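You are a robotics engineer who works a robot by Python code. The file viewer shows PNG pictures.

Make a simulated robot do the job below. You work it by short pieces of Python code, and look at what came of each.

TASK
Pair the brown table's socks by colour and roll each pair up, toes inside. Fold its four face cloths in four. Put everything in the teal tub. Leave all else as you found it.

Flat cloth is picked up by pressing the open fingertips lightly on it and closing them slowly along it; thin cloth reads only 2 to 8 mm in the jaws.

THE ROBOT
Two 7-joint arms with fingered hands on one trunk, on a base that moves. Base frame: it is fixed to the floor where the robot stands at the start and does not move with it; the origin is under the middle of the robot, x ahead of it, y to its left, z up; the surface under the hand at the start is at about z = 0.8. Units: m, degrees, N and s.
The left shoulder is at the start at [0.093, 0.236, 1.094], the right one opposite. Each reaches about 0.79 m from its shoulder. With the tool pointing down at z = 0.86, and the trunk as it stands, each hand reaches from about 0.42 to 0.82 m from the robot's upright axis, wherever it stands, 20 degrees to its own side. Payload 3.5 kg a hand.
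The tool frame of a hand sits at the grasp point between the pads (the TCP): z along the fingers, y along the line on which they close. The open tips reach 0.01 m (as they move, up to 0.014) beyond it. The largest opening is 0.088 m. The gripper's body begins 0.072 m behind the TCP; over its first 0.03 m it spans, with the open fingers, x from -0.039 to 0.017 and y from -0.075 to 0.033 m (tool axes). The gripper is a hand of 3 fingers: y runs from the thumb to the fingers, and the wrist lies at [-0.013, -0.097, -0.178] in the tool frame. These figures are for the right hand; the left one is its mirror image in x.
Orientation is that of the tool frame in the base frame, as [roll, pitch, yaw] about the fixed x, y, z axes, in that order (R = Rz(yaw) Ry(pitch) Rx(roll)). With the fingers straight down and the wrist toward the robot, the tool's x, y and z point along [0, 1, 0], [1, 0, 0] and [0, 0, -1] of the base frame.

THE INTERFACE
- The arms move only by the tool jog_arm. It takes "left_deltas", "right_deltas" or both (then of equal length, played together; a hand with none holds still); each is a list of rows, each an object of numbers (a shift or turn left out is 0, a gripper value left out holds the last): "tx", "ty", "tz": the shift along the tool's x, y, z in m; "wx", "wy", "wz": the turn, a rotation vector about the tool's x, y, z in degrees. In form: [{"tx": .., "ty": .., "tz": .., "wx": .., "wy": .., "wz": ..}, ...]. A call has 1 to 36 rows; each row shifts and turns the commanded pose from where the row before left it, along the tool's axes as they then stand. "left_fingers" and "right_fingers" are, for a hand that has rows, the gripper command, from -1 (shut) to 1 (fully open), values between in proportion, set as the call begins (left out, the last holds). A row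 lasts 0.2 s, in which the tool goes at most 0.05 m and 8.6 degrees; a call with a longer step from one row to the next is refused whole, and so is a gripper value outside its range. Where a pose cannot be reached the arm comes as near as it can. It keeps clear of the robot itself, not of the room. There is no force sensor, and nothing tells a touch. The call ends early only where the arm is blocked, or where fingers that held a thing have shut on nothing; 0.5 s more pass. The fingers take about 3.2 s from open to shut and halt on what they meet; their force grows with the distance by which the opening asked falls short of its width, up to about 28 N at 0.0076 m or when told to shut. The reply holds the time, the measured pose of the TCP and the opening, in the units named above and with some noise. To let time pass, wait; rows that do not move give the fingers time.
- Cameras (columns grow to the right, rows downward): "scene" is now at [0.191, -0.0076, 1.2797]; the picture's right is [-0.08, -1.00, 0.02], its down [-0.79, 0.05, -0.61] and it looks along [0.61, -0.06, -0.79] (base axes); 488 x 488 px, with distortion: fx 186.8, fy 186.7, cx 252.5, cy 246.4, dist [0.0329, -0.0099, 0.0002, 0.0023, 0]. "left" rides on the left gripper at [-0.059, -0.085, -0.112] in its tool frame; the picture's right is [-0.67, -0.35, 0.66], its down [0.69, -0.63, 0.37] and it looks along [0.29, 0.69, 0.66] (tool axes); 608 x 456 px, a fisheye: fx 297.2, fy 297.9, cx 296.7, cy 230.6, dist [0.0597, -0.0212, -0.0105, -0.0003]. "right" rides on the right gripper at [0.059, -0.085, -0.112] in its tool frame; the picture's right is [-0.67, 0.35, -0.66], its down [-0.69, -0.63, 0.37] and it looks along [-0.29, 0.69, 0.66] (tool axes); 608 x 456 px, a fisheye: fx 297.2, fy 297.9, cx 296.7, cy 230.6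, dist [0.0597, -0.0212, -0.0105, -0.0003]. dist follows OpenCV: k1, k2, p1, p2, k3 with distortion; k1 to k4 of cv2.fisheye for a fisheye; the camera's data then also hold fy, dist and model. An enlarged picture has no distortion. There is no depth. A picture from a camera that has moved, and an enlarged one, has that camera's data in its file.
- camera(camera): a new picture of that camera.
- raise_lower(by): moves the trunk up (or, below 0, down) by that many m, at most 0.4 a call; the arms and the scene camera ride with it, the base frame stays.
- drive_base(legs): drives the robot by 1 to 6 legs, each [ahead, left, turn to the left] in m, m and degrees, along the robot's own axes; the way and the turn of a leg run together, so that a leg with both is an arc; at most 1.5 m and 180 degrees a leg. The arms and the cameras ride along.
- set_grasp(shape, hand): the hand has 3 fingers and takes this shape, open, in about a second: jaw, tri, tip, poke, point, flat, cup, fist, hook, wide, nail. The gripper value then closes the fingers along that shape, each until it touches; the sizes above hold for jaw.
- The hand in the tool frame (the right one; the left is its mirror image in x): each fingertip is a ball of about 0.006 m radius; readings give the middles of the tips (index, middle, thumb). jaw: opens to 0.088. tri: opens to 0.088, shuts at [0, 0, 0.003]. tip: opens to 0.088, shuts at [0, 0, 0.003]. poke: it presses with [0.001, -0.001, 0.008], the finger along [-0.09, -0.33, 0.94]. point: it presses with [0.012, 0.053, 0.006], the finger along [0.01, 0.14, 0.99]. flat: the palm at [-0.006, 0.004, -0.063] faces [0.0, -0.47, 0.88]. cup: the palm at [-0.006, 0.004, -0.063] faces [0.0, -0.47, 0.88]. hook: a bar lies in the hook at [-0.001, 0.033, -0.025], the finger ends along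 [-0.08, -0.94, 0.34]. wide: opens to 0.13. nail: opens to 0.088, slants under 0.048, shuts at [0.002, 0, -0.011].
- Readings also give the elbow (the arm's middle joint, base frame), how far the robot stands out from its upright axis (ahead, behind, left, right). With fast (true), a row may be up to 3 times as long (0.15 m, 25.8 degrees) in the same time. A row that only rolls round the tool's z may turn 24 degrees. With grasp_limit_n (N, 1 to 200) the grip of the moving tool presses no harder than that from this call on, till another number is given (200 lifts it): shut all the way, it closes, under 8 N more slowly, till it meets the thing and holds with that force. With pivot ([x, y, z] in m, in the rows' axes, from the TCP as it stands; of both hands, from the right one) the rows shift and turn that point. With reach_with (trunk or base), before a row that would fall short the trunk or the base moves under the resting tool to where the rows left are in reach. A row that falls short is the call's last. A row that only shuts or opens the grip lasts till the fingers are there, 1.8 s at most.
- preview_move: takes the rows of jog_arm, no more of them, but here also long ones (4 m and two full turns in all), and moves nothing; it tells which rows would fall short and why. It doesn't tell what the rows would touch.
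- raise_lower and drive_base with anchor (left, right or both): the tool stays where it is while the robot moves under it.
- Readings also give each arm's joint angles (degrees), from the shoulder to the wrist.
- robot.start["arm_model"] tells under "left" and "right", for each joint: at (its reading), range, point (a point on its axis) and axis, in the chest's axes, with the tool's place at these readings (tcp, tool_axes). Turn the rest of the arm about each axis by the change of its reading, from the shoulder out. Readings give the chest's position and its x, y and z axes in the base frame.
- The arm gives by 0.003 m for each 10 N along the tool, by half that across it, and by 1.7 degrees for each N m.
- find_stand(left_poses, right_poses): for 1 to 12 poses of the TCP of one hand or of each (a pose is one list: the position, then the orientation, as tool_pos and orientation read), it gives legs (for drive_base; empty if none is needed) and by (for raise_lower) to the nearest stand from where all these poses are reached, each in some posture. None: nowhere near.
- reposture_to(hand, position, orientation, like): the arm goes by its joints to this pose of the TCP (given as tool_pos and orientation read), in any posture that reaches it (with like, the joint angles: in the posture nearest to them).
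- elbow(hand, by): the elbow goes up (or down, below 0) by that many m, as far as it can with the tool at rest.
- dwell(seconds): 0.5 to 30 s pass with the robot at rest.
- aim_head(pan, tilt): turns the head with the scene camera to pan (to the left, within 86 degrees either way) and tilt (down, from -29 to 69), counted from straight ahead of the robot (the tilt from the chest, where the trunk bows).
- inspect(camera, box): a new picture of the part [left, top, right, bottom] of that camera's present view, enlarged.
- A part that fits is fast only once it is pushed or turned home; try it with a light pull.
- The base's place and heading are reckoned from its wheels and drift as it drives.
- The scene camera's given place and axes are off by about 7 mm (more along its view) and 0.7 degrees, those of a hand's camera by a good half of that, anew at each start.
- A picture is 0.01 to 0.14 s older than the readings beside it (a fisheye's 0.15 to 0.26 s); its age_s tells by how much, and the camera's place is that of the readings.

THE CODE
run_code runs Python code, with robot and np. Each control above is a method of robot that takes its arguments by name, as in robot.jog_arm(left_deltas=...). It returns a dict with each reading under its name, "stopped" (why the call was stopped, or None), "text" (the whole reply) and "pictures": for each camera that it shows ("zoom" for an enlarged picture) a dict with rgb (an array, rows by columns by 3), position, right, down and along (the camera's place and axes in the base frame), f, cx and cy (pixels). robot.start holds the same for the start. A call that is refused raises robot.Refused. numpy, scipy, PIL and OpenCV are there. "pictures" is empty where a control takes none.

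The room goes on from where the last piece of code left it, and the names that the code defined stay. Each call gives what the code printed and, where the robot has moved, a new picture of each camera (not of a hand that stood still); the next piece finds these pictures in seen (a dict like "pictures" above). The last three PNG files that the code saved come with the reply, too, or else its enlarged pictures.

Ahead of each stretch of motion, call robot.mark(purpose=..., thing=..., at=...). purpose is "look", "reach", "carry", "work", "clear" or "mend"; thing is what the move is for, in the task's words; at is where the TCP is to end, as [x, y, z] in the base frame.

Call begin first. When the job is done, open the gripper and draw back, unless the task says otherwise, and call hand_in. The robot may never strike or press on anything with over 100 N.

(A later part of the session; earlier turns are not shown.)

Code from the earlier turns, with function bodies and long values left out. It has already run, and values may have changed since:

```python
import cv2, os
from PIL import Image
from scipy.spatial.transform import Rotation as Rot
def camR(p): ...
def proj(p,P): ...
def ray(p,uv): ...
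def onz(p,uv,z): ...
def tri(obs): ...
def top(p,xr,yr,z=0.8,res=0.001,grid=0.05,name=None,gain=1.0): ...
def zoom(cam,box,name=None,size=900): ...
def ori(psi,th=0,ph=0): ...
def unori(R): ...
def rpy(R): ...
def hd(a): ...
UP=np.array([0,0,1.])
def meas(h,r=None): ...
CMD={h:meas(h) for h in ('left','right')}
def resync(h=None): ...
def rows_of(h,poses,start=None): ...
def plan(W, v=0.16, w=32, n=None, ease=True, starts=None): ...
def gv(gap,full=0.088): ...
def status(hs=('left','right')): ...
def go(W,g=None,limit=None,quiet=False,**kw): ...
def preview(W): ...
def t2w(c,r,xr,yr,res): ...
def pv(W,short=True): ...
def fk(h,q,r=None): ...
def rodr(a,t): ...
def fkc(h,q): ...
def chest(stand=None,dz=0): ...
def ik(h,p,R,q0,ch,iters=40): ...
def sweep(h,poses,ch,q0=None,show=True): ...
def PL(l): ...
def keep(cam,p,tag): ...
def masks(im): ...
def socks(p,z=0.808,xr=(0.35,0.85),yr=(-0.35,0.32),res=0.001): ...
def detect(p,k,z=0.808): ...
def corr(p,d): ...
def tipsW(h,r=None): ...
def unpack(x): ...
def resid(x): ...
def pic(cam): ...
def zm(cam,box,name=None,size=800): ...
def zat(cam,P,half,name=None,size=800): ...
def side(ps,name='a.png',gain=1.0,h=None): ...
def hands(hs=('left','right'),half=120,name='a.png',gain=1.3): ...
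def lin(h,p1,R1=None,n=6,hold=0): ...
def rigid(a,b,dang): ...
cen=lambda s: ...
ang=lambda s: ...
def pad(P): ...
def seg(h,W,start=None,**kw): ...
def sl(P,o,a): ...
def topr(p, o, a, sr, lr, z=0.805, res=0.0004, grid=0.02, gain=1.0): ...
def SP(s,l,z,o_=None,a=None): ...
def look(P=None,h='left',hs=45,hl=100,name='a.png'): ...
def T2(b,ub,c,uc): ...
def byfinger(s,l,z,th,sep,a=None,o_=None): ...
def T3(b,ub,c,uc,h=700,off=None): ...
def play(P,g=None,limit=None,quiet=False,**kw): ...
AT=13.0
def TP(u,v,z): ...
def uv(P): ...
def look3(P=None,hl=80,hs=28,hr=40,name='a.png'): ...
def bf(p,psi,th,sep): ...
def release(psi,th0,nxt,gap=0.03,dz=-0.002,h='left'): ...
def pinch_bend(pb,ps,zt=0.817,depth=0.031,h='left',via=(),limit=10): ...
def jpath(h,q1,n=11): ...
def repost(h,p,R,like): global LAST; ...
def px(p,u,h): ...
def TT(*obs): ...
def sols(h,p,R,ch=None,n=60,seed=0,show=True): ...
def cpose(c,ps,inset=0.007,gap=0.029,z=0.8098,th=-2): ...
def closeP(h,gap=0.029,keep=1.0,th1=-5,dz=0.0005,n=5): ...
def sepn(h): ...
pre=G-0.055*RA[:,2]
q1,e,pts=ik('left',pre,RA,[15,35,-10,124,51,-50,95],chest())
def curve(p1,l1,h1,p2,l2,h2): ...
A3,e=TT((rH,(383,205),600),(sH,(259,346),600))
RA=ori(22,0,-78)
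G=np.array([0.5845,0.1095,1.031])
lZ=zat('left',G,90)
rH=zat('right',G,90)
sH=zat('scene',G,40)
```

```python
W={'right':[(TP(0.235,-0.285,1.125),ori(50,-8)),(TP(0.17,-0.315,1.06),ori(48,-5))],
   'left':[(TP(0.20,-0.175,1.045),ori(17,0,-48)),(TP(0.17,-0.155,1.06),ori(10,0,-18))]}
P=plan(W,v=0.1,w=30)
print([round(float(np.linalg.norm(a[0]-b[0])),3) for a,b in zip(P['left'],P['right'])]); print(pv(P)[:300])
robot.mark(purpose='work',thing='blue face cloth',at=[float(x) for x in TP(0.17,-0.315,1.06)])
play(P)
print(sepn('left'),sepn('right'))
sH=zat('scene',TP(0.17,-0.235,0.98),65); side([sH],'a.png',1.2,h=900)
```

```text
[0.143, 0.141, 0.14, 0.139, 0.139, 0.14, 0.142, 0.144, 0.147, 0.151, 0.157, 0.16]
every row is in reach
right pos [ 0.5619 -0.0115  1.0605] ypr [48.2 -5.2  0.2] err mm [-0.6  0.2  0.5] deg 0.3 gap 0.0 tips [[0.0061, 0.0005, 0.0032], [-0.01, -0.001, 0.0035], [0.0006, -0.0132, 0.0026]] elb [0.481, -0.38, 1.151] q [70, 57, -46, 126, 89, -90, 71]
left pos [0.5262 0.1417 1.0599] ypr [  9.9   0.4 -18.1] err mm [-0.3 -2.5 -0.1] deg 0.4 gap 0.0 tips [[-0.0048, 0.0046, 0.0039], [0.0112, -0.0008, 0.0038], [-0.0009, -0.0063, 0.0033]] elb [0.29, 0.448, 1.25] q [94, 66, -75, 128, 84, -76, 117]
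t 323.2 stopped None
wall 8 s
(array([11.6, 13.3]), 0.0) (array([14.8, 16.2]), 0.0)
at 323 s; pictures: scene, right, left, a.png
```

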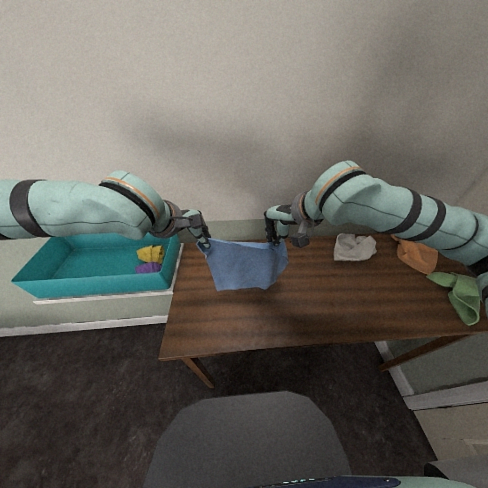

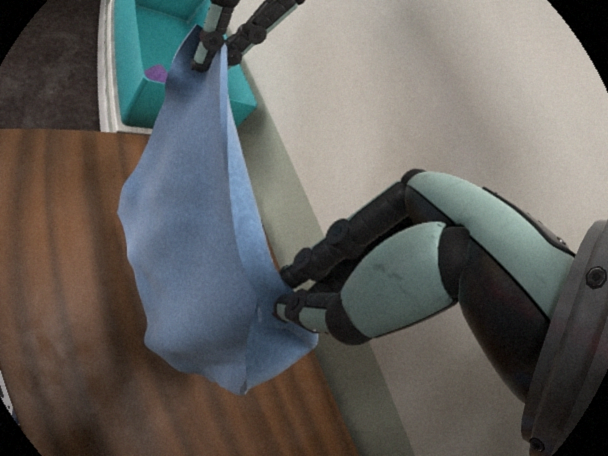

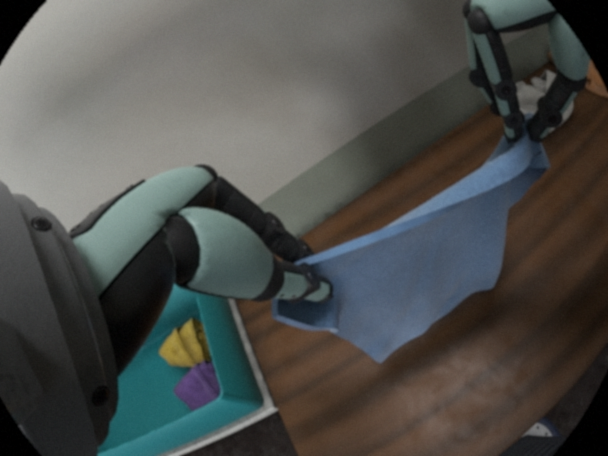

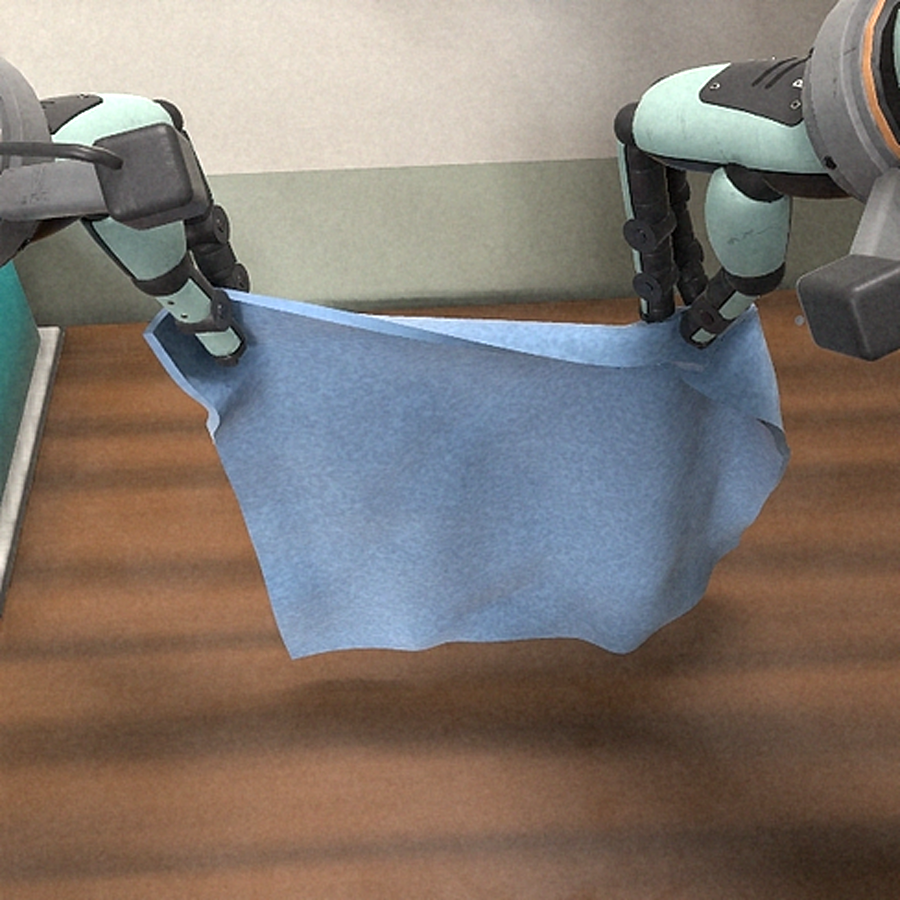

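```python
Pm=TP(0.18,-0.235,0.93)
rH=zat('right',Pm,120); lZ=zat('left',Pm,130); sH=zat('scene',TP(0.17,-0.235,0.96),50)
side([rH,lZ],'a.png',1.25,h=800); side([sH],'b.png',1.2,h=800)
print(robot.dwell.__doc__)
```

```text
None
at 326 s; pictures: a.png, b.png
```

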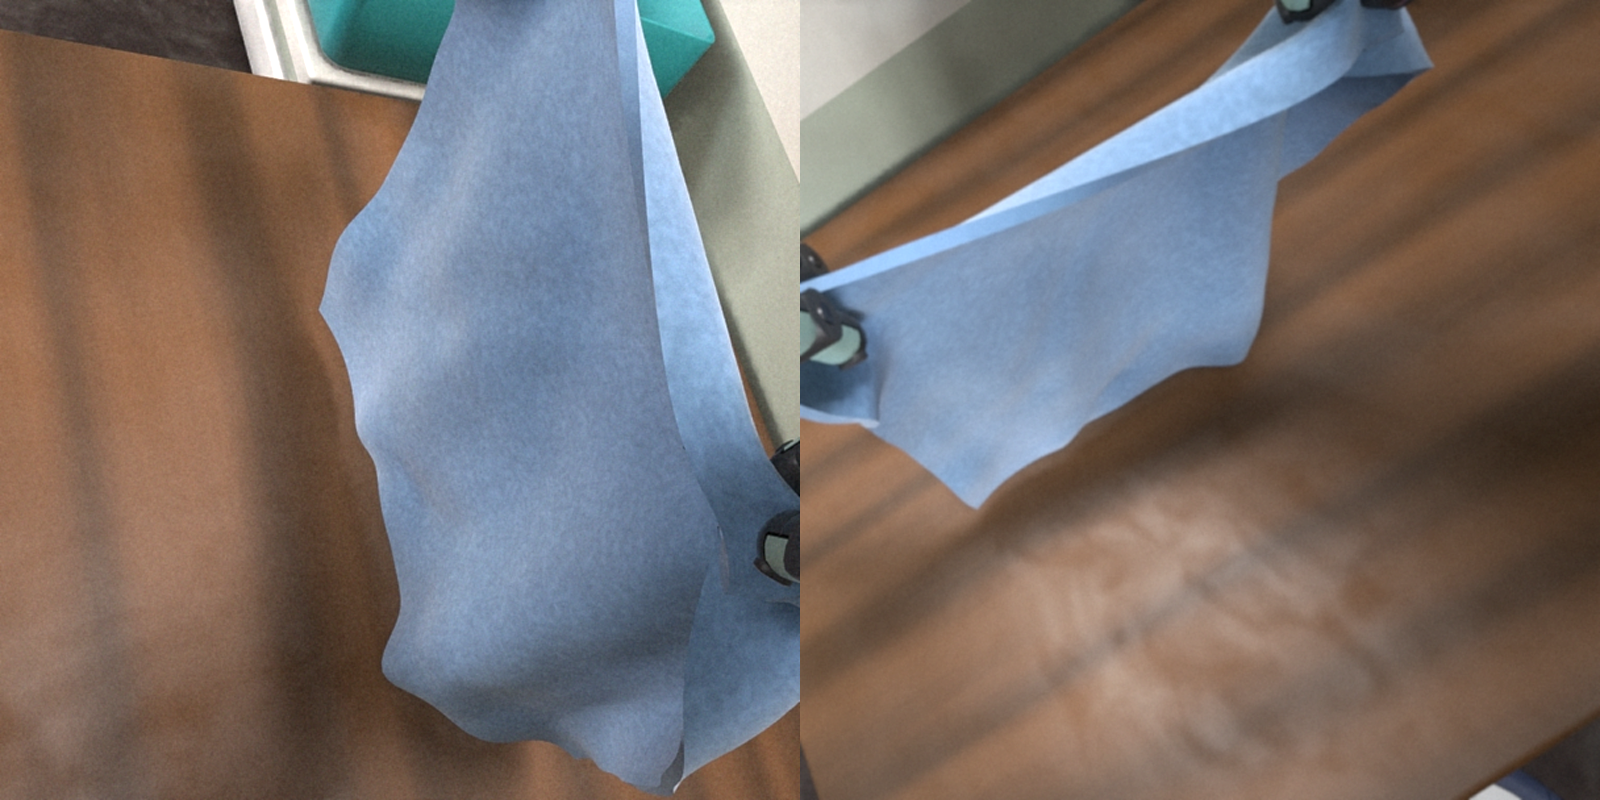

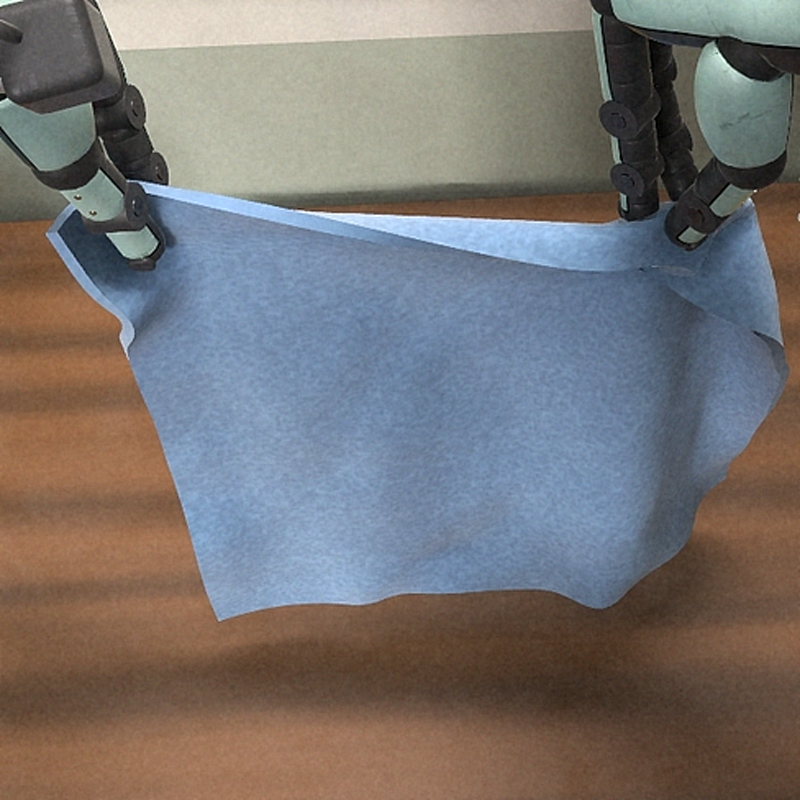

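```python
for nm,o_ in [('BL',[(sH,(218,620),800),(rH,(320,310),800),(lZ,(178,508),800)]),('bend',[(sH,(602,608),800),(rH,(385,675),800),(lZ,(445,362),800)]),('BR?',[(sH,(690,545),800),(rH,(490,742),800)]),('TL',[(sH,(48,233),800),(lZ,(0,405),800)]),('side',[(sH,(785,345),800),(rH,(678,790),800),(lZ,(633,67),800)])]:
    X,e=TT(*o_);print(nm,uv(X),X[2].round(3),round(e,4))
print(curve(rH,[(420,702),(470,735),(500,742),(550,742),(590,760)],800,sH,[(602,608),(640,585),(690,545),(700,500),(728,478),(735,455),(785,380)],800).round(4))
```

```text
BL [[ 0.165 -0.155]] 0.834 0.0008
bend [[ 0.151 -0.31 ]] 0.847 0.0016
BR? [[ 0.183 -0.35 ]] 0.837 0.0
TL [[ 0.132 -0.147]] 1.094 0.003
side [[ 0.157 -0.362]] 0.998 0.0017
[[ 5.537e-01 -2.380e-02  8.499e-01  1.000e-04]
 [ 5.440e-01 -3.920e-02  9.197e-01  0.000e+00]
 [ 5.517e-01 -4.310e-02  9.216e-01  0.000e+00]
 [ 6.713e-01 -5.270e-02  7.050e-01  0.000e+00]
 [ 5.914e-01 -5.630e-02  8.989e-01  0.000e+00]]
at 326 s; pictures: none, as the robot has not moved
```

```python
def both(pts,vL,vR,RL,RR,**kw):
    return plan({'left':[(TP(u,vL,z),RL(th)) for u,z,th in pts],'right':[(TP(u,vR,z),RR(th)) for u,z,th in pts]},**kw)
RL=lambda th:Rot.from_rotvec(np.radians(th)*hd(103)).as_matrix()@ori(10,0,-18)
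RR=lambda th:Rot.from_rotvec(np.radians(th)*hd(103)).as_matrix()@ori(48,-5)
P=both([(0.125,1.042,0),(0.125,1.026,0),(0.165,1.005,2),(0.24,0.95,5),(0.315,0.89,5)],-0.156,-0.314,RL,RR,v=0.11)
print(pv(P)[:300])
robot.mark(purpose='work',thing='blue face cloth',at=[float(x) for x in TP(0.315,-0.314,0.89)])
play(P)
print(sepn('left'),sepn('right'))
sH=zat('scene',TP(0.22,-0.25,0.82),50); side([sH],'a.png',1.2,h=900)
def ttop(p,ur=(0.05,0.40),vr=(-0.45,-0.05),z=0.804,res=0.0005,name='b.png',gain=1.2):
    us=np.arange(ur[1],ur[0],-res); vs=np.arange(vr[1],vr[0],-res); U,V=np.meshgrid(us,vs,indexing='ij')
    X=TP(0,0,z)+U.reshape(-1,1)*hd(AT)+V.reshape(-1,1)*hd(AT+90)
    m=proj(p,X).astype(np.float32).reshape(U.shape+(2,))
    im=np.clip(cv2.remap(p['rgb'],m[...,0],m[...,1],cv2.INTER_CUBIC)*float(gain),0,255).astype(np.uint8); ov=im.copy()
    ut=np.arange(np.ceil(ur[0]/0.02)*0.02,ur[1],0.02); vt=np.arange(np.ceil(vr[0]/0.02)*0.02,vr[1],0.02)
    for x in ut: r=int(round((ur[1]-x)/res)); cv2.line(ov,(0,r),(im.shape[1],r),(255,255,255),1)
    for y in vt: c=int(round((vr[1]-y)/res)); cv2.line(ov,(c,0),(c,im.shape[0]),(255,255,255),1)
    im=cv2.addWeighted(im,0.85,ov,0.15,0)
    for x in ut: cv2.putText(im,'%.2f'%x,(2,int(round((ur[1]-x)/res))-2),0,0.38,(255,255,0),1)
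    for y in vt[::2]: cv2.putText(im,'%.2f'%y,(int(round((vr[1]-y)/res))-18,11),0,0.38,(255,255,0),1)
    if name: Image.fromarray(im).save(name)
    return im
_=ttop(sH)
```

```text
every row is in reach
left pos [0.6677 0.1735 0.89  ] ypr [  9.7   5.2 -18.3] err mm [-0.3 -2.4 -0. ] deg 0.4 gap 0.0 tips [[-0.0048, 0.0046, 0.0039], [0.0112, -0.0008, 0.0038], [-0.0009, -0.0063, 0.0033]] elb [0.348, 0.391, 1.14] q [78, 44, -80, 83, 75, -52, 84]
right pos [0.7033 0.0225 0.8902] ypr [47.7 -0.9  3.2] err mm [-0.3  0.6  0.2] deg 0.3 gap 0.0 tips [[0.0061, 0.0005, 0.0032], [-0.01, -0.001, 0.0035], [0.0006, -0.0132, 0.0026]] elb [0.482, -0.301, 1.062] q [62, 36, -50, 80, 76, -66, 33]
t 328.9 stopped None
wall 23 s
(array([11.6, 13.3]), 0.0) (array([14.8, 16.2]), 0.0)
at 329 s; pictures: scene, right, left, a.png, b.png
```

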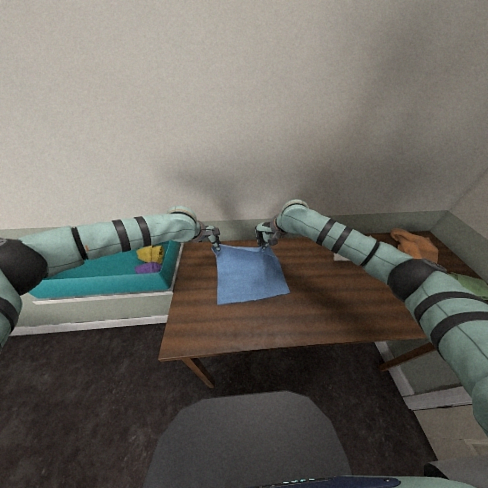

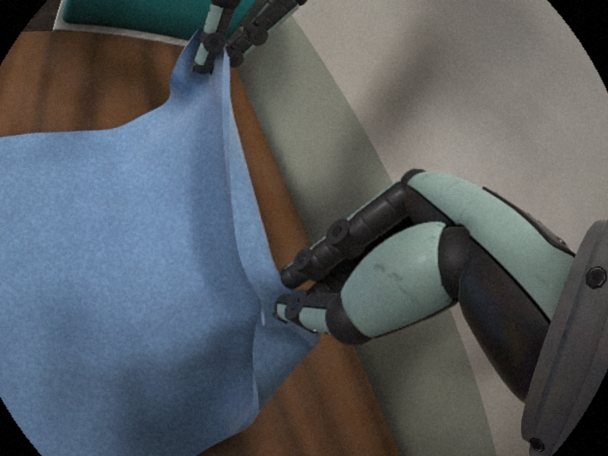

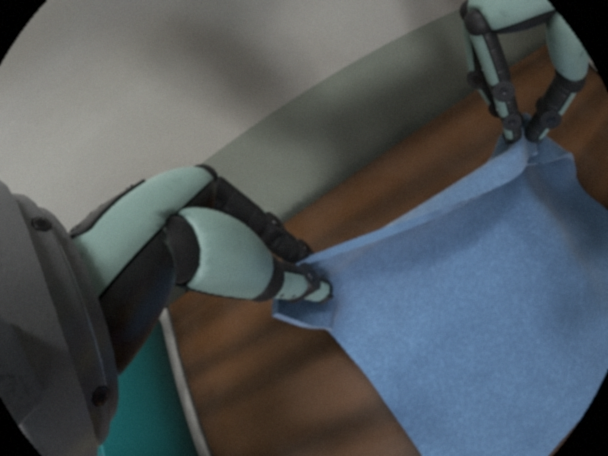

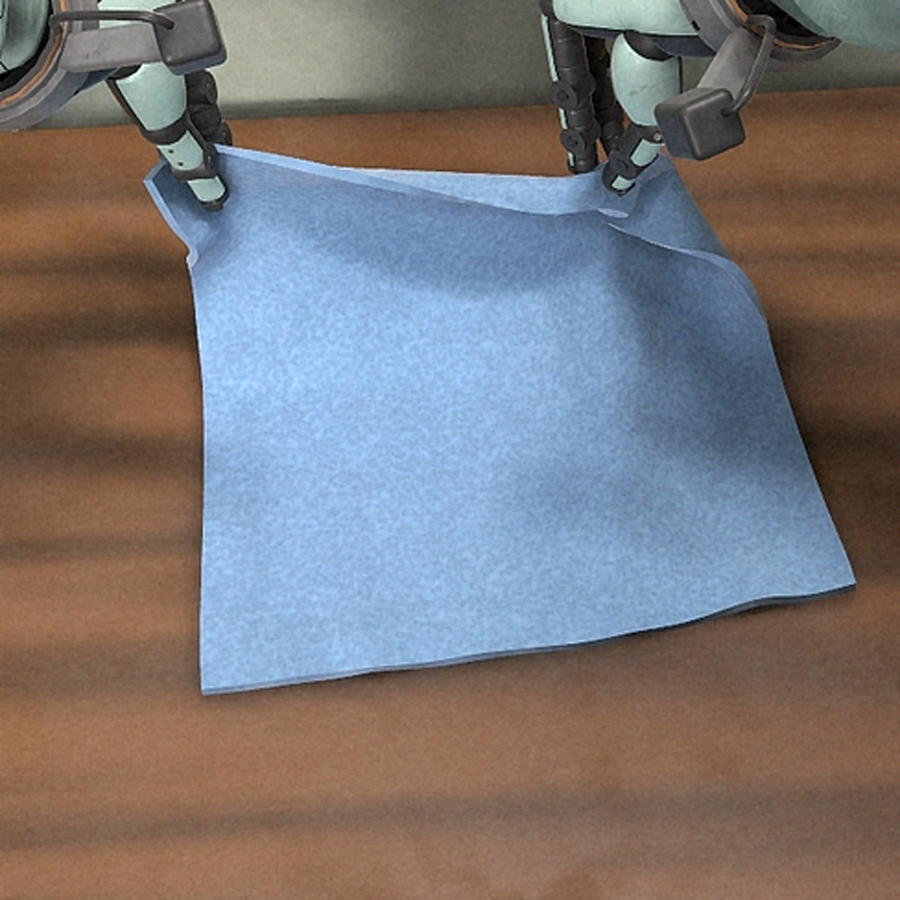

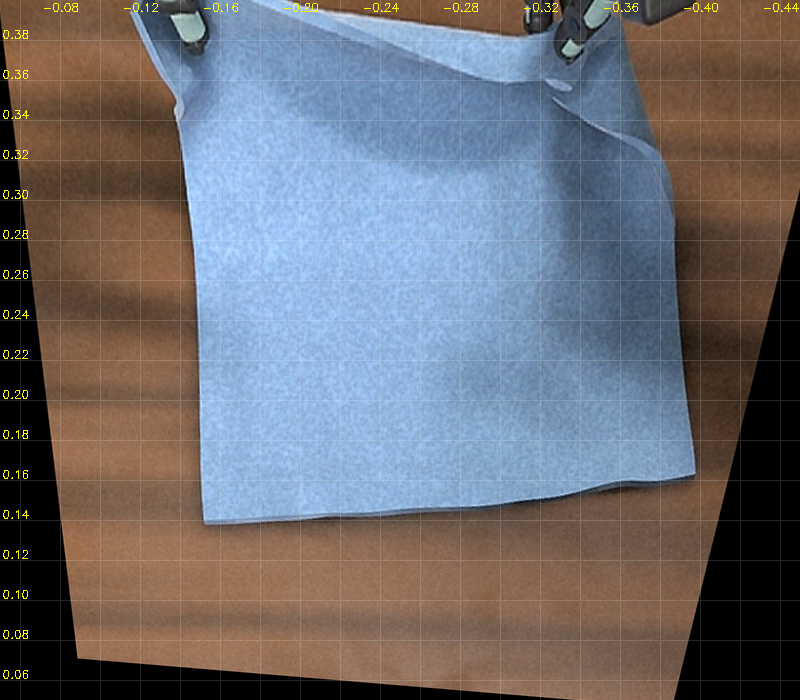

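```python
W={'left':[(TP(0.272,-0.163,0.897),RL(-2)),(TP(0.215,-0.17,0.878),RL(-12)),(TP(0.172,-0.175,0.836),RL(-20))],
   'right':[(TP(0.283,-0.32,0.893),RR(-2)),(TP(0.24,-0.325,0.874),RR(-6)),(TP(0.203,-0.33,0.834),RR(-8))]}
P=plan(W,v=0.1); print(pv(P)[:200])
robot.mark(purpose='work',thing='blue face cloth',at=[float(x) for x in TP(0.203,-0.33,0.834)])
play(P)
sH=zat('scene',TP(0.2,-0.27,0.82),45); side([sH],'a.png',1.2,h=900); _=ttop(sH)
_=hands(name='c.png',half=140)
```

```text
every row is in reach
left pos [0.5338 0.1235 0.8364] ypr [  9.8 -19.8 -16.7] err mm [ 0.8 -1.7  0.4] deg 0.3 gap 0.0 tips [[-0.0048, 0.0046, 0.0039], [0.0112, -0.0008, 0.0038], [-0.0013, -0.0057, 0.0043]] elb [0.275, 0.419, 1.037] q [53, 46, -81, 118, 13, -77, 129]
right pos [ 0.5972 -0.019   0.8351] ypr [ 48.5 -11.3  -4.4] err mm [-0.8 -0.1  1.1] deg 0.4 gap 0.0 tips [[0.0061, 0.0005, 0.0032], [-0.01, -0.001, 0.0035], [0.0006, -0.0132, 0.0026]] elb [0.406, -0.384, 0.994] q [38, 44, -50, 111, 40, -61, 50]
t 331.2 stopped None
wall 16 s
at 331 s; pictures: scene, right, left, a.png, b.png, c.png
```

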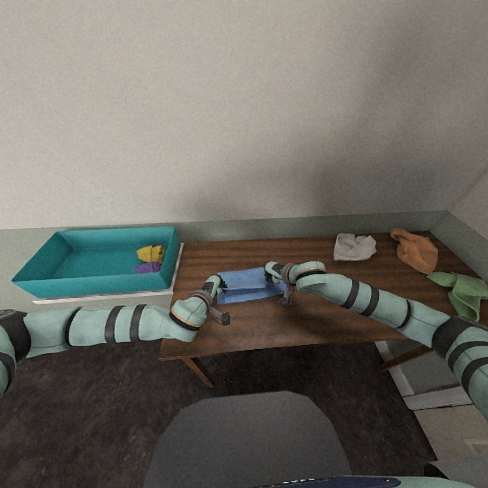

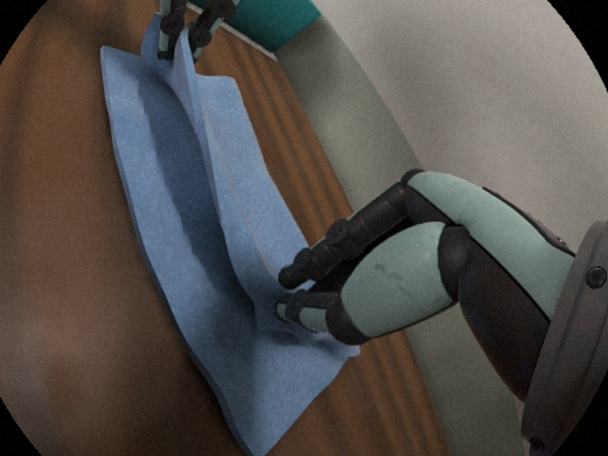

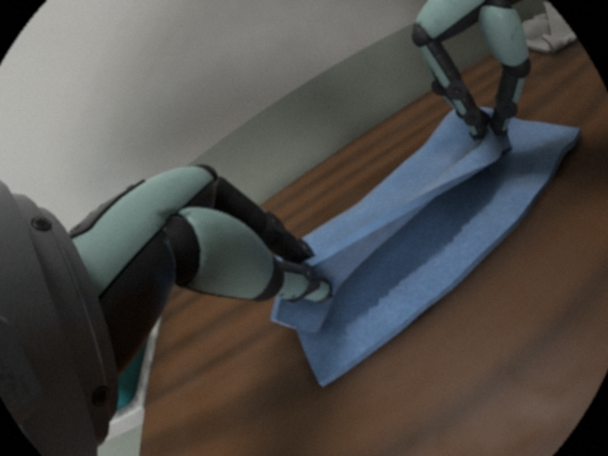

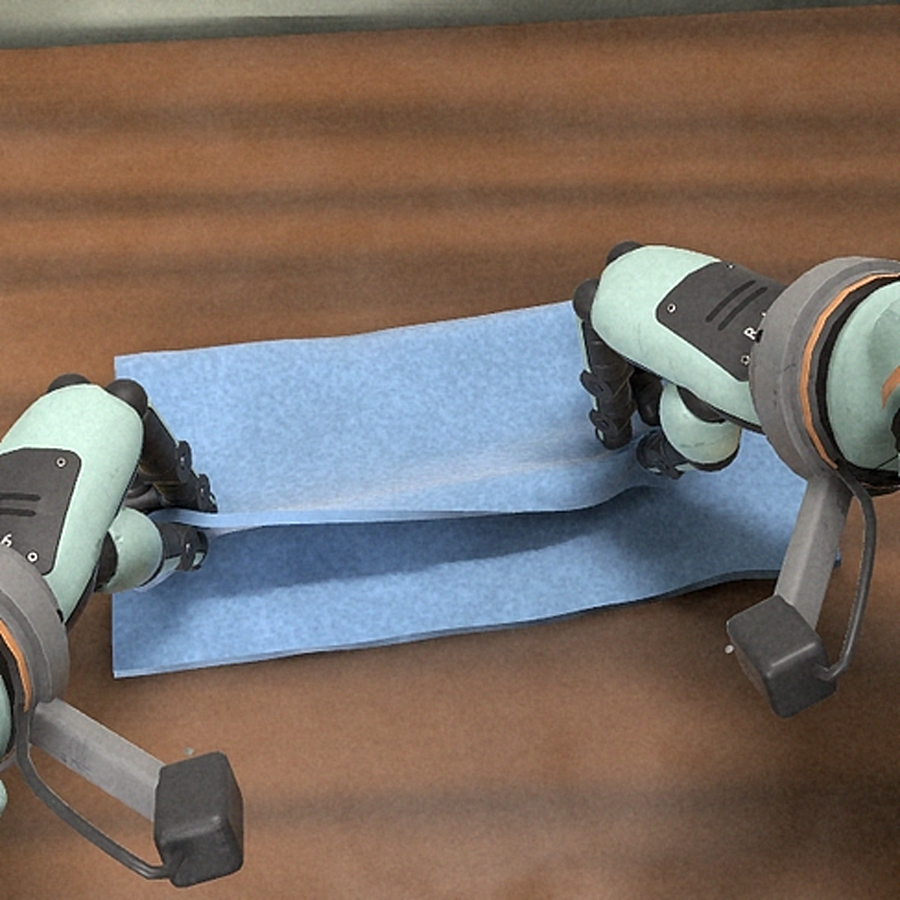

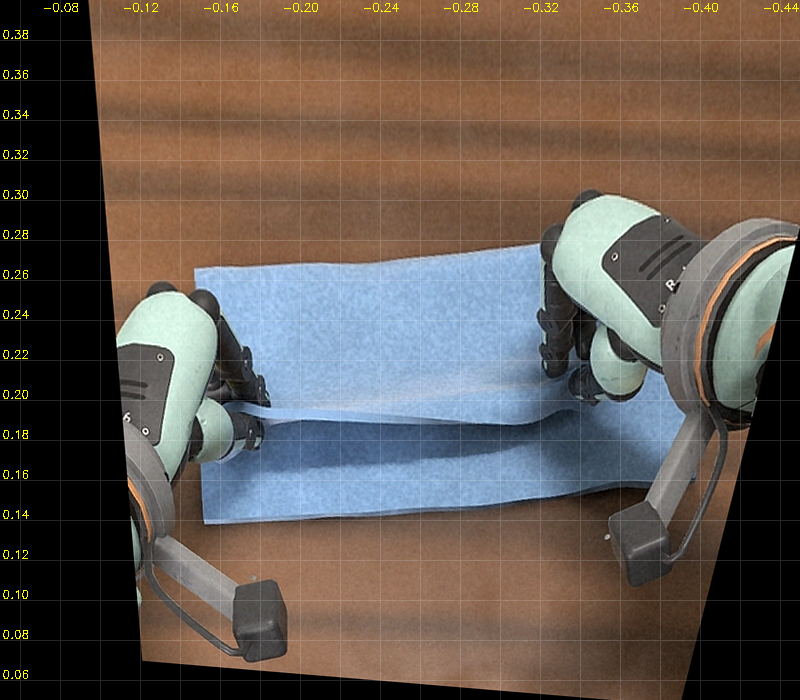

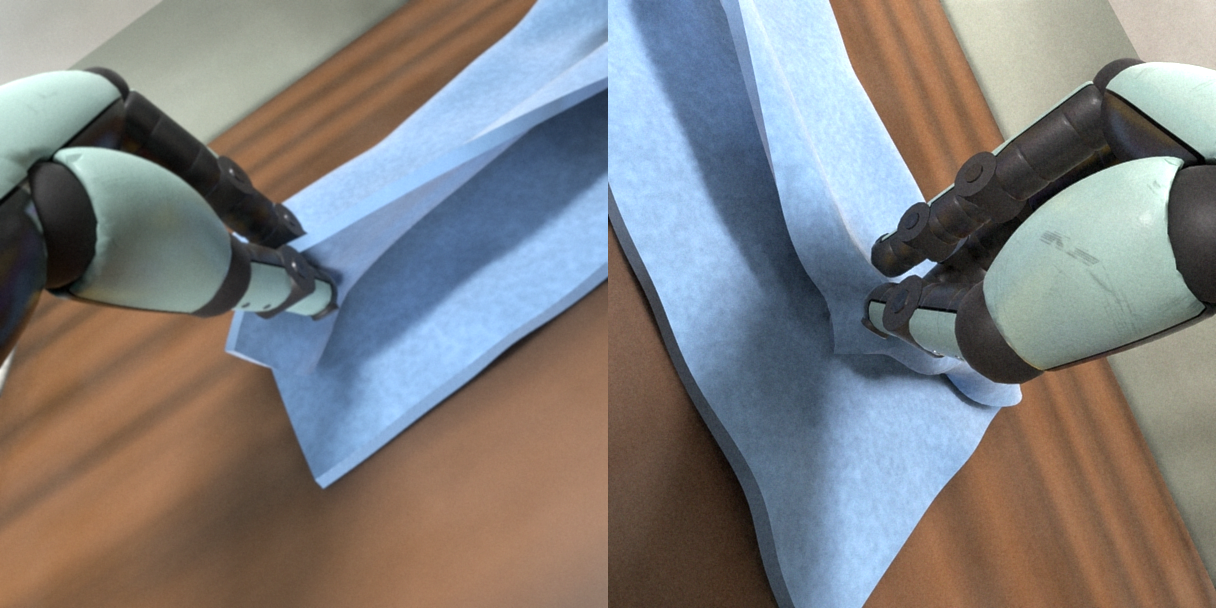

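```python
go({'left':[(TP(0.166,-0.175,0.824),RL(-24))],'right':[(TP(0.19,-0.332,0.824),RR(-4))]},v=0.05,quiet=True)
robot.mark(purpose='clear',thing='blue face cloth',at=[float(x) for x in TP(0.2,-0.42,0.89)])
PLf=lin('left',TP(0.160,-0.172,0.828),n=5); PRt=lin('right',CMD['right'][0]-0.009*hd(48)+UP*0.002,n=5)
PLf+=seg('left',[(TP(0.14,-0.16,0.842),RL(-20)),(TP(0.15,-0.10,0.90),ori(-15,-10,-5))],start=PLf[-1],v=0.09,n=8)
PRt+=seg('right',[(PRt[-1][0]+UP*0.025-0.004*hd(48),RR(-4)),(TP(0.19,-0.40,0.90),ori(70,-8))],start=PRt[-1],v=0.09,n=8)
play(pad({'left':PLf,'right':PRt}),g={'left':gv(0.03),'right':gv(0.03)})
sH=zat('scene',TP(0.2,-0.27,0.82),45); side([sH],'a.png',1.2,h=900); _=ttop(sH,z=0.808)
rH=zat('right',TP(0.2,-0.35,0.81),120); lZ=zat('left',TP(0.2,-0.2,0.81),120); side([lZ,rH],'c.png',1.25,h=700)
```

```text
left pos [0.4947 0.1928 0.8998] ypr [-15.1  -9.8  -5. ] err mm [ 0.  -0.5 -0.2] deg 0.2 gap 0.0313 tips [[-0.0051, 0.0202, 0.0031], [0.0097, 0.0211, 0.0029], [-0.0001, -0.0219, 0.0025]] elb [0.249, 0.481, 1.176] q [74, 70, -91, 130, 34, -51, 97]
right pos [ 0.6014 -0.0901  0.9002] ypr [69.9 -7.8 -0.1] err mm [ 0.3 -0.1  0.2] deg 0.2 gap 0.0311 tips [[0.0051, 0.0208, 0.0028], [-0.0096, 0.0206, 0.0026], [-0.0005, -0.0223, 0.0022]] elb [0.418, -0.451, 1.096] q [47, 66, -51, 111, 91, -48, 3]
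t 335.9 stopped None
wall 8 s
at 336 s; pictures: scene, right, left, a.png, b.png, c.png
```

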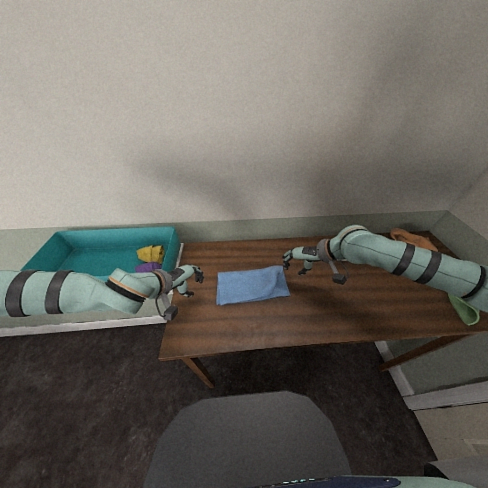

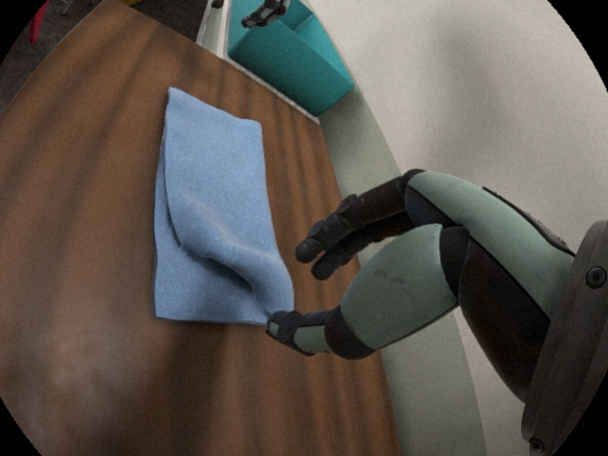

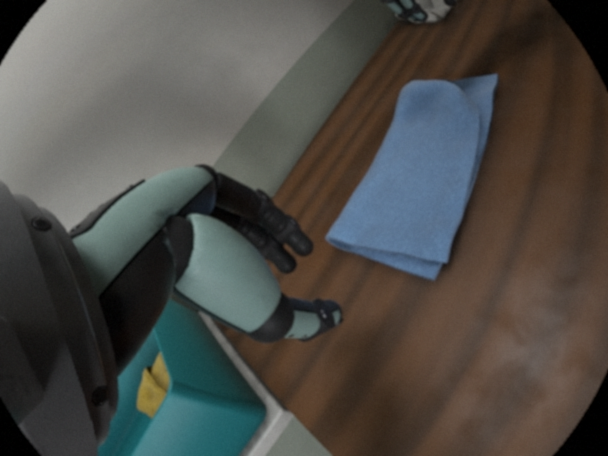

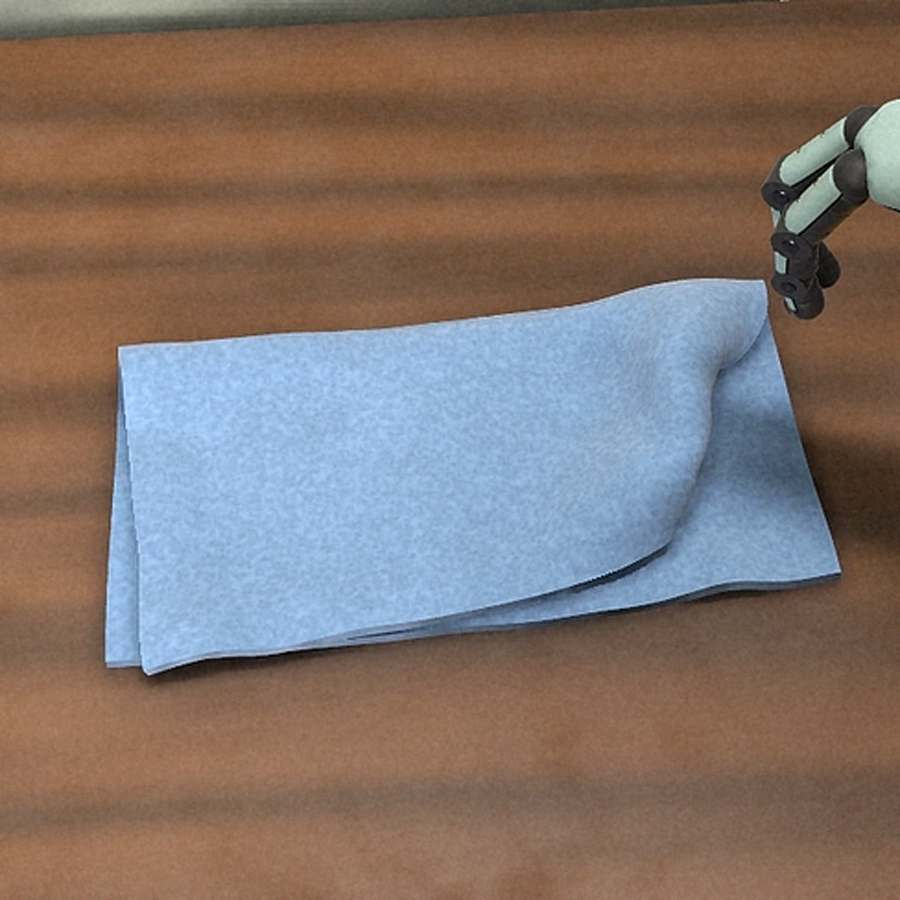

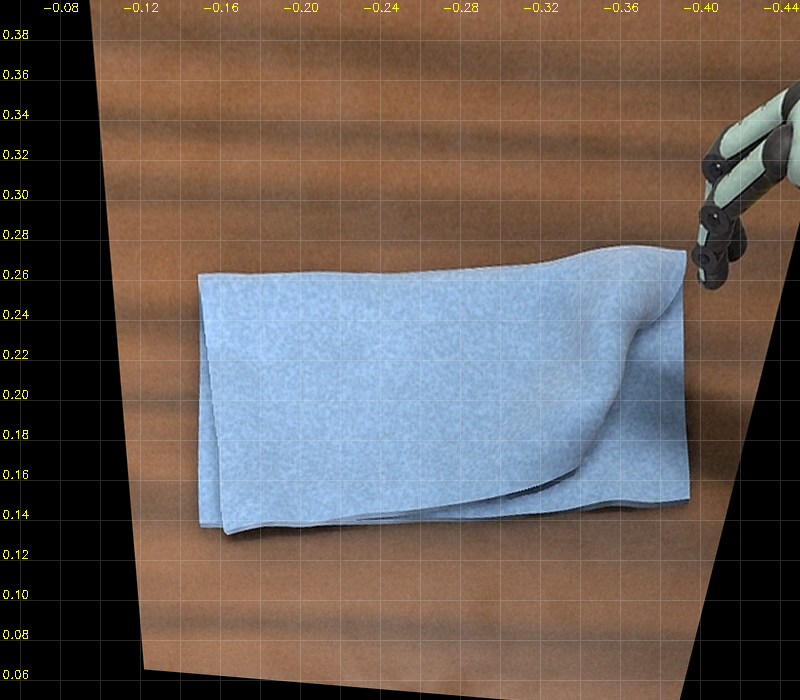

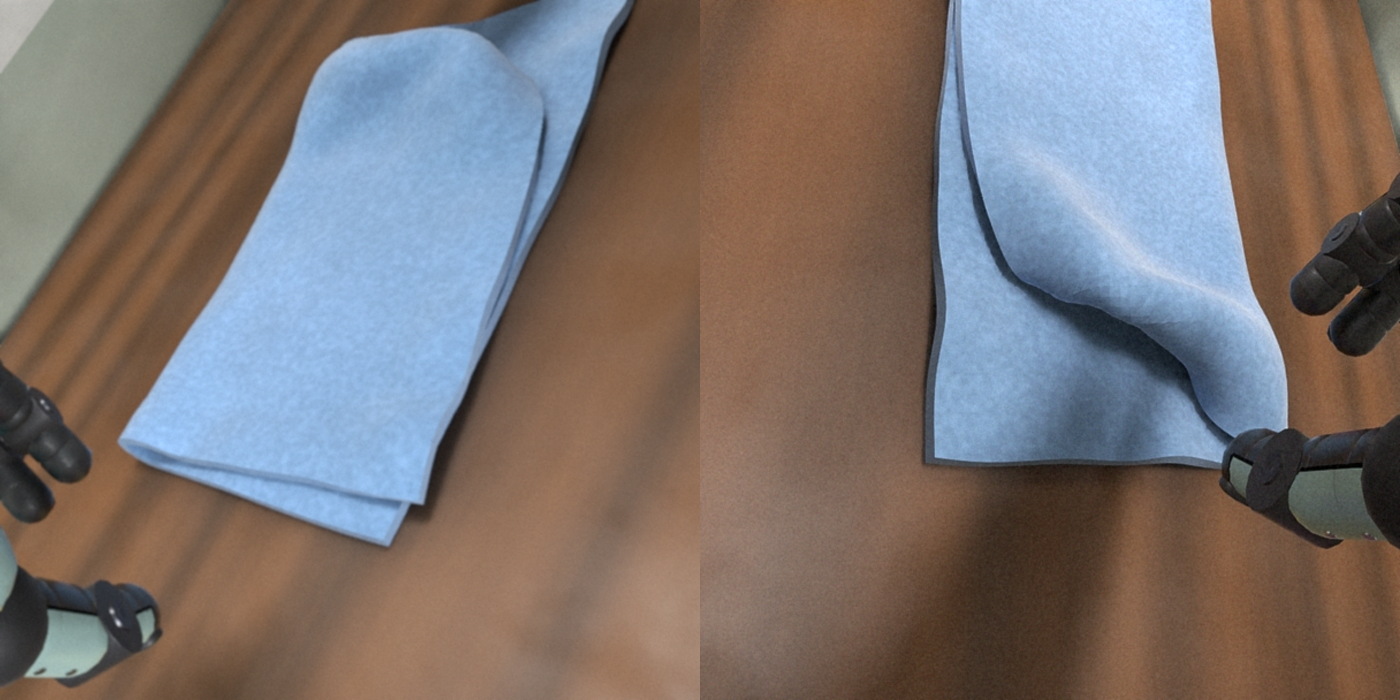

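```python
Pm=TP(0.19,-0.34,0.815)
sH=zat('scene',Pm,20); rH=zat('right',Pm,70); lZ=zat('left',Pm,50)
side([sH,rH],'a.png',1.3,h=800); side([lZ],'b.png',1.4,h=800)
```

```text
at 336 s; pictures: a.png, b.png
```

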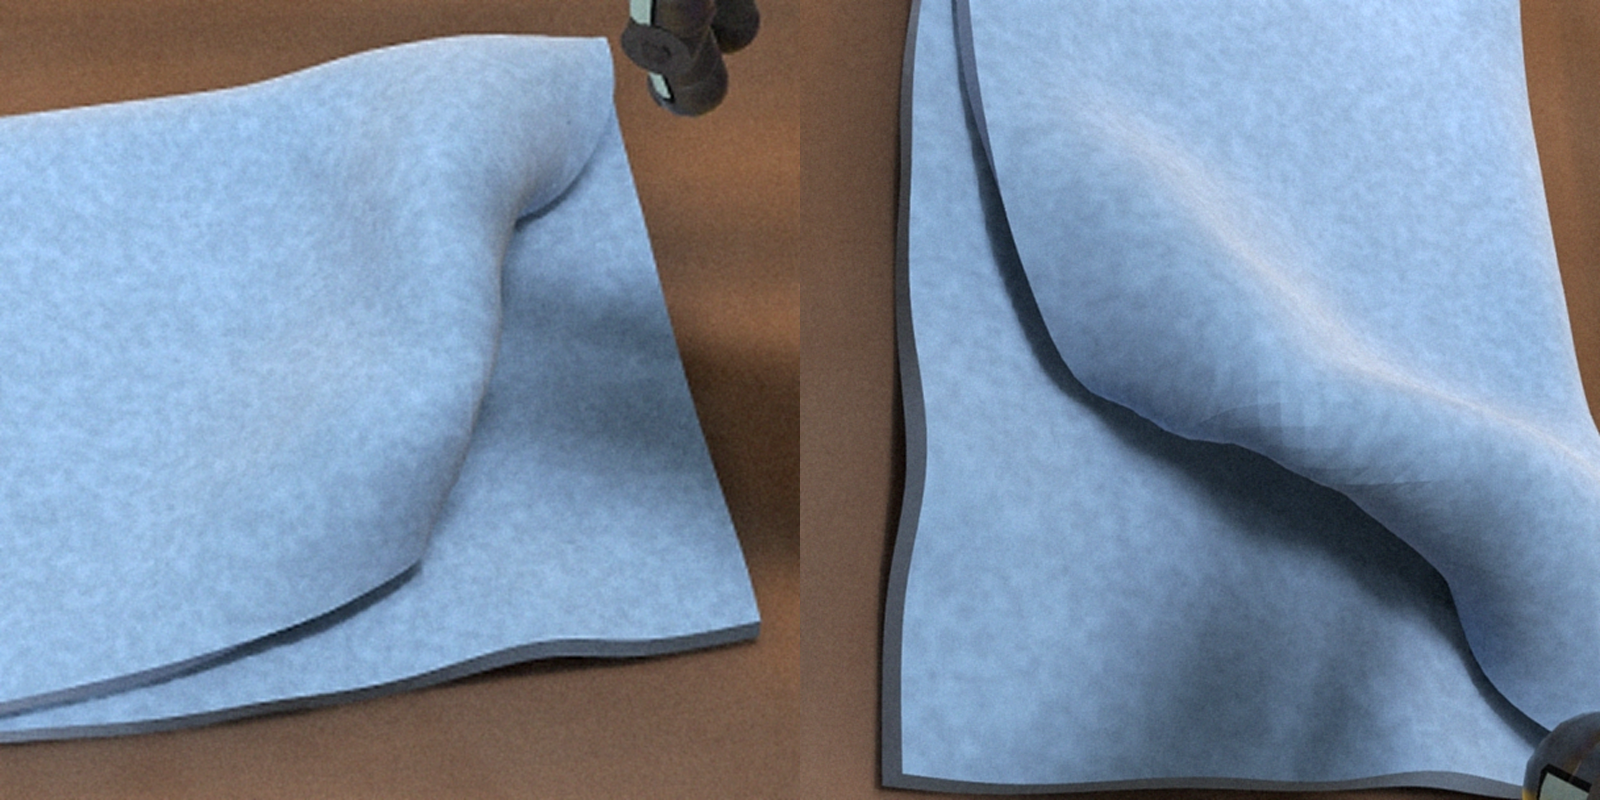

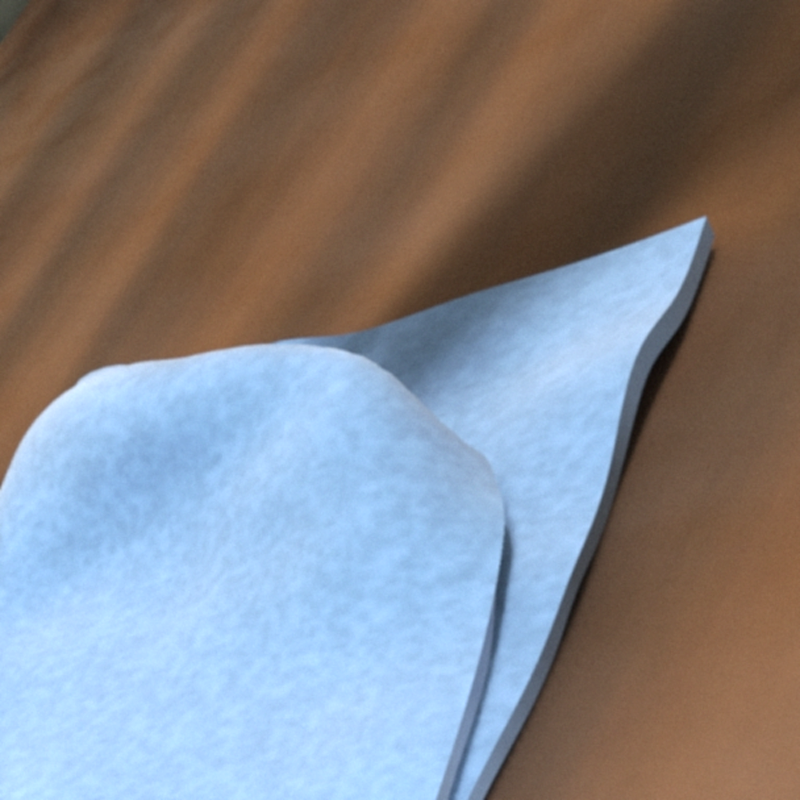

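```python
cD,e=TT((sH,(758,622),800),(rH,(103,773),800));print(cD,uv(cD),e)
p,R=cpose(cD,55,inset=0.006,gap=0.024,z=0.811)
robot.mark(purpose='mend',thing='blue face cloth',at=[float(x) for x in p])
go({'right':[(p+UP*0.025,R),(p,R)]},v=[0.12,0.06],g={'right':gv(0.024)})
play({'right':closeP('right',gap=0.024,keep=0.0,th1=-4)},g={'right':-1},limit=12)
print(sepn('right'))
_=look(h='right',hs=30,hl=80)
```

```text
[ 0.56354752 -0.09381205  0.80429898] [[ 0.153 -0.395]] 2.244105756753517e-05
right pos [ 0.5773 -0.0725  0.8123] ypr [55.2 -2.   0.1] err mm [-0.7  0.6  1.3] deg 0.2 gap 0.024 tips [[0.0049, 0.017, 0.0028], [-0.009, 0.0186, 0.0032], [0.0001, -0.0179, 0.003]] elb [0.409, -0.423, 1.034] q [40, 55, -55, 110, 60, -54, 35]
t 337.8 stopped None
wall 3 s
right pos [ 0.5776 -0.0717  0.8137] ypr [55.2 -3.9  0.1] err mm [-0.4  1.4  2.2] deg 0.2 gap 0.0 tips [[0.0055, 0.0024, 0.0038], [-0.0107, 0.005, 0.0047], [-0.0007, -0.0085, 0.0042]] elb [0.404, -0.427, 1.032] q [39, 55, -54, 111, 58, -52, 35]
t 339.5 stopped None
wall 5 s
(array([12.5, 16.8]), 0.0)
at 340 s; pictures: scene, right, a.png
```

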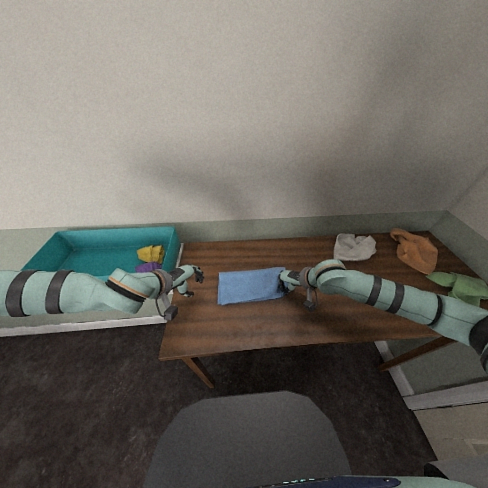

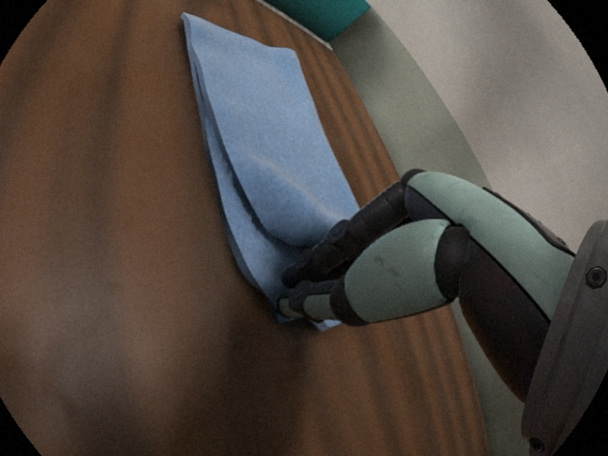

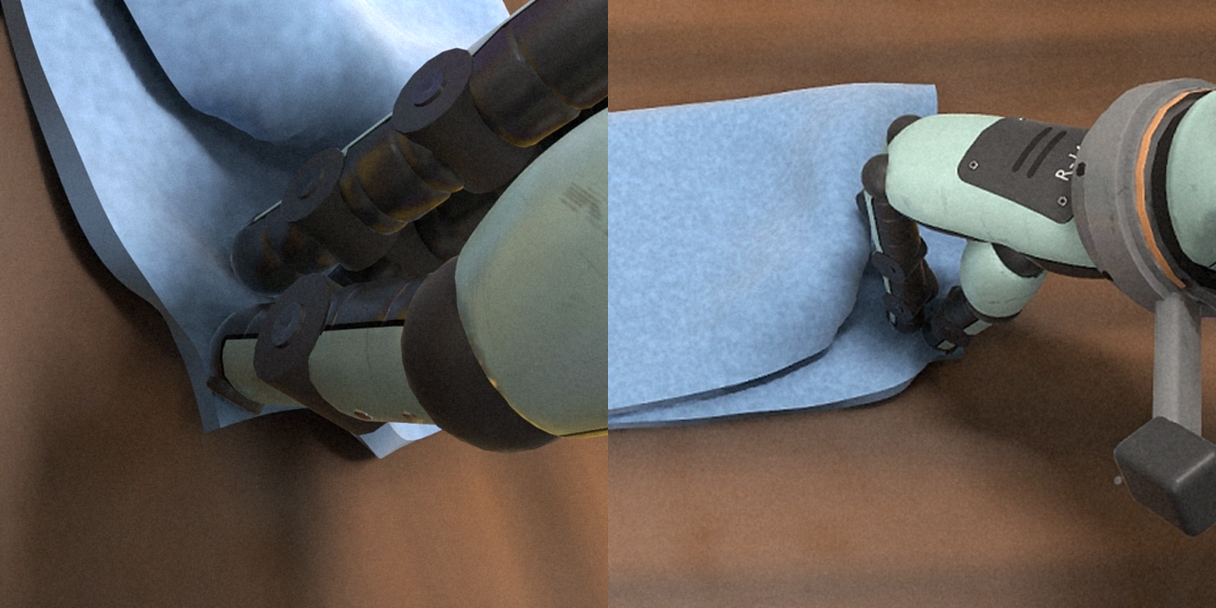

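```python
p0=CMD['right'][0]
robot.mark(purpose='mend',thing='blue face cloth',at=[float(x) for x in TP(0.25,-0.27,1.17)])
go({'right':[(p0+UP*0.02+0.003*hd(55),ori(55,-4)),(TP(0.21,-0.33,0.95),ori(52,-6)),(TP(0.25,-0.27,1.17),ori(50,-10))]},v=[0.05,0.15,0.17])
print(sepn('right'))
```

```text
right pos [0.6304 0.0504 1.1706] ypr [ 50.2 -10.    0.2] err mm [0.1 0.2 0.6] deg 0.3 gap 0.0 tips [[0.0042, -0.0019, 0.0021], [-0.0107, 0.005, 0.0047], [-0.0012, -0.0066, 0.0038]] elb [0.506, -0.315, 1.216] q [88, 49, -47, 102, 97, -87, 59]
t 343.6 stopped None
wall 10 s
(array([ 7.4, 15. ]), 0.0)
at 344 s; pictures: scene, right
```

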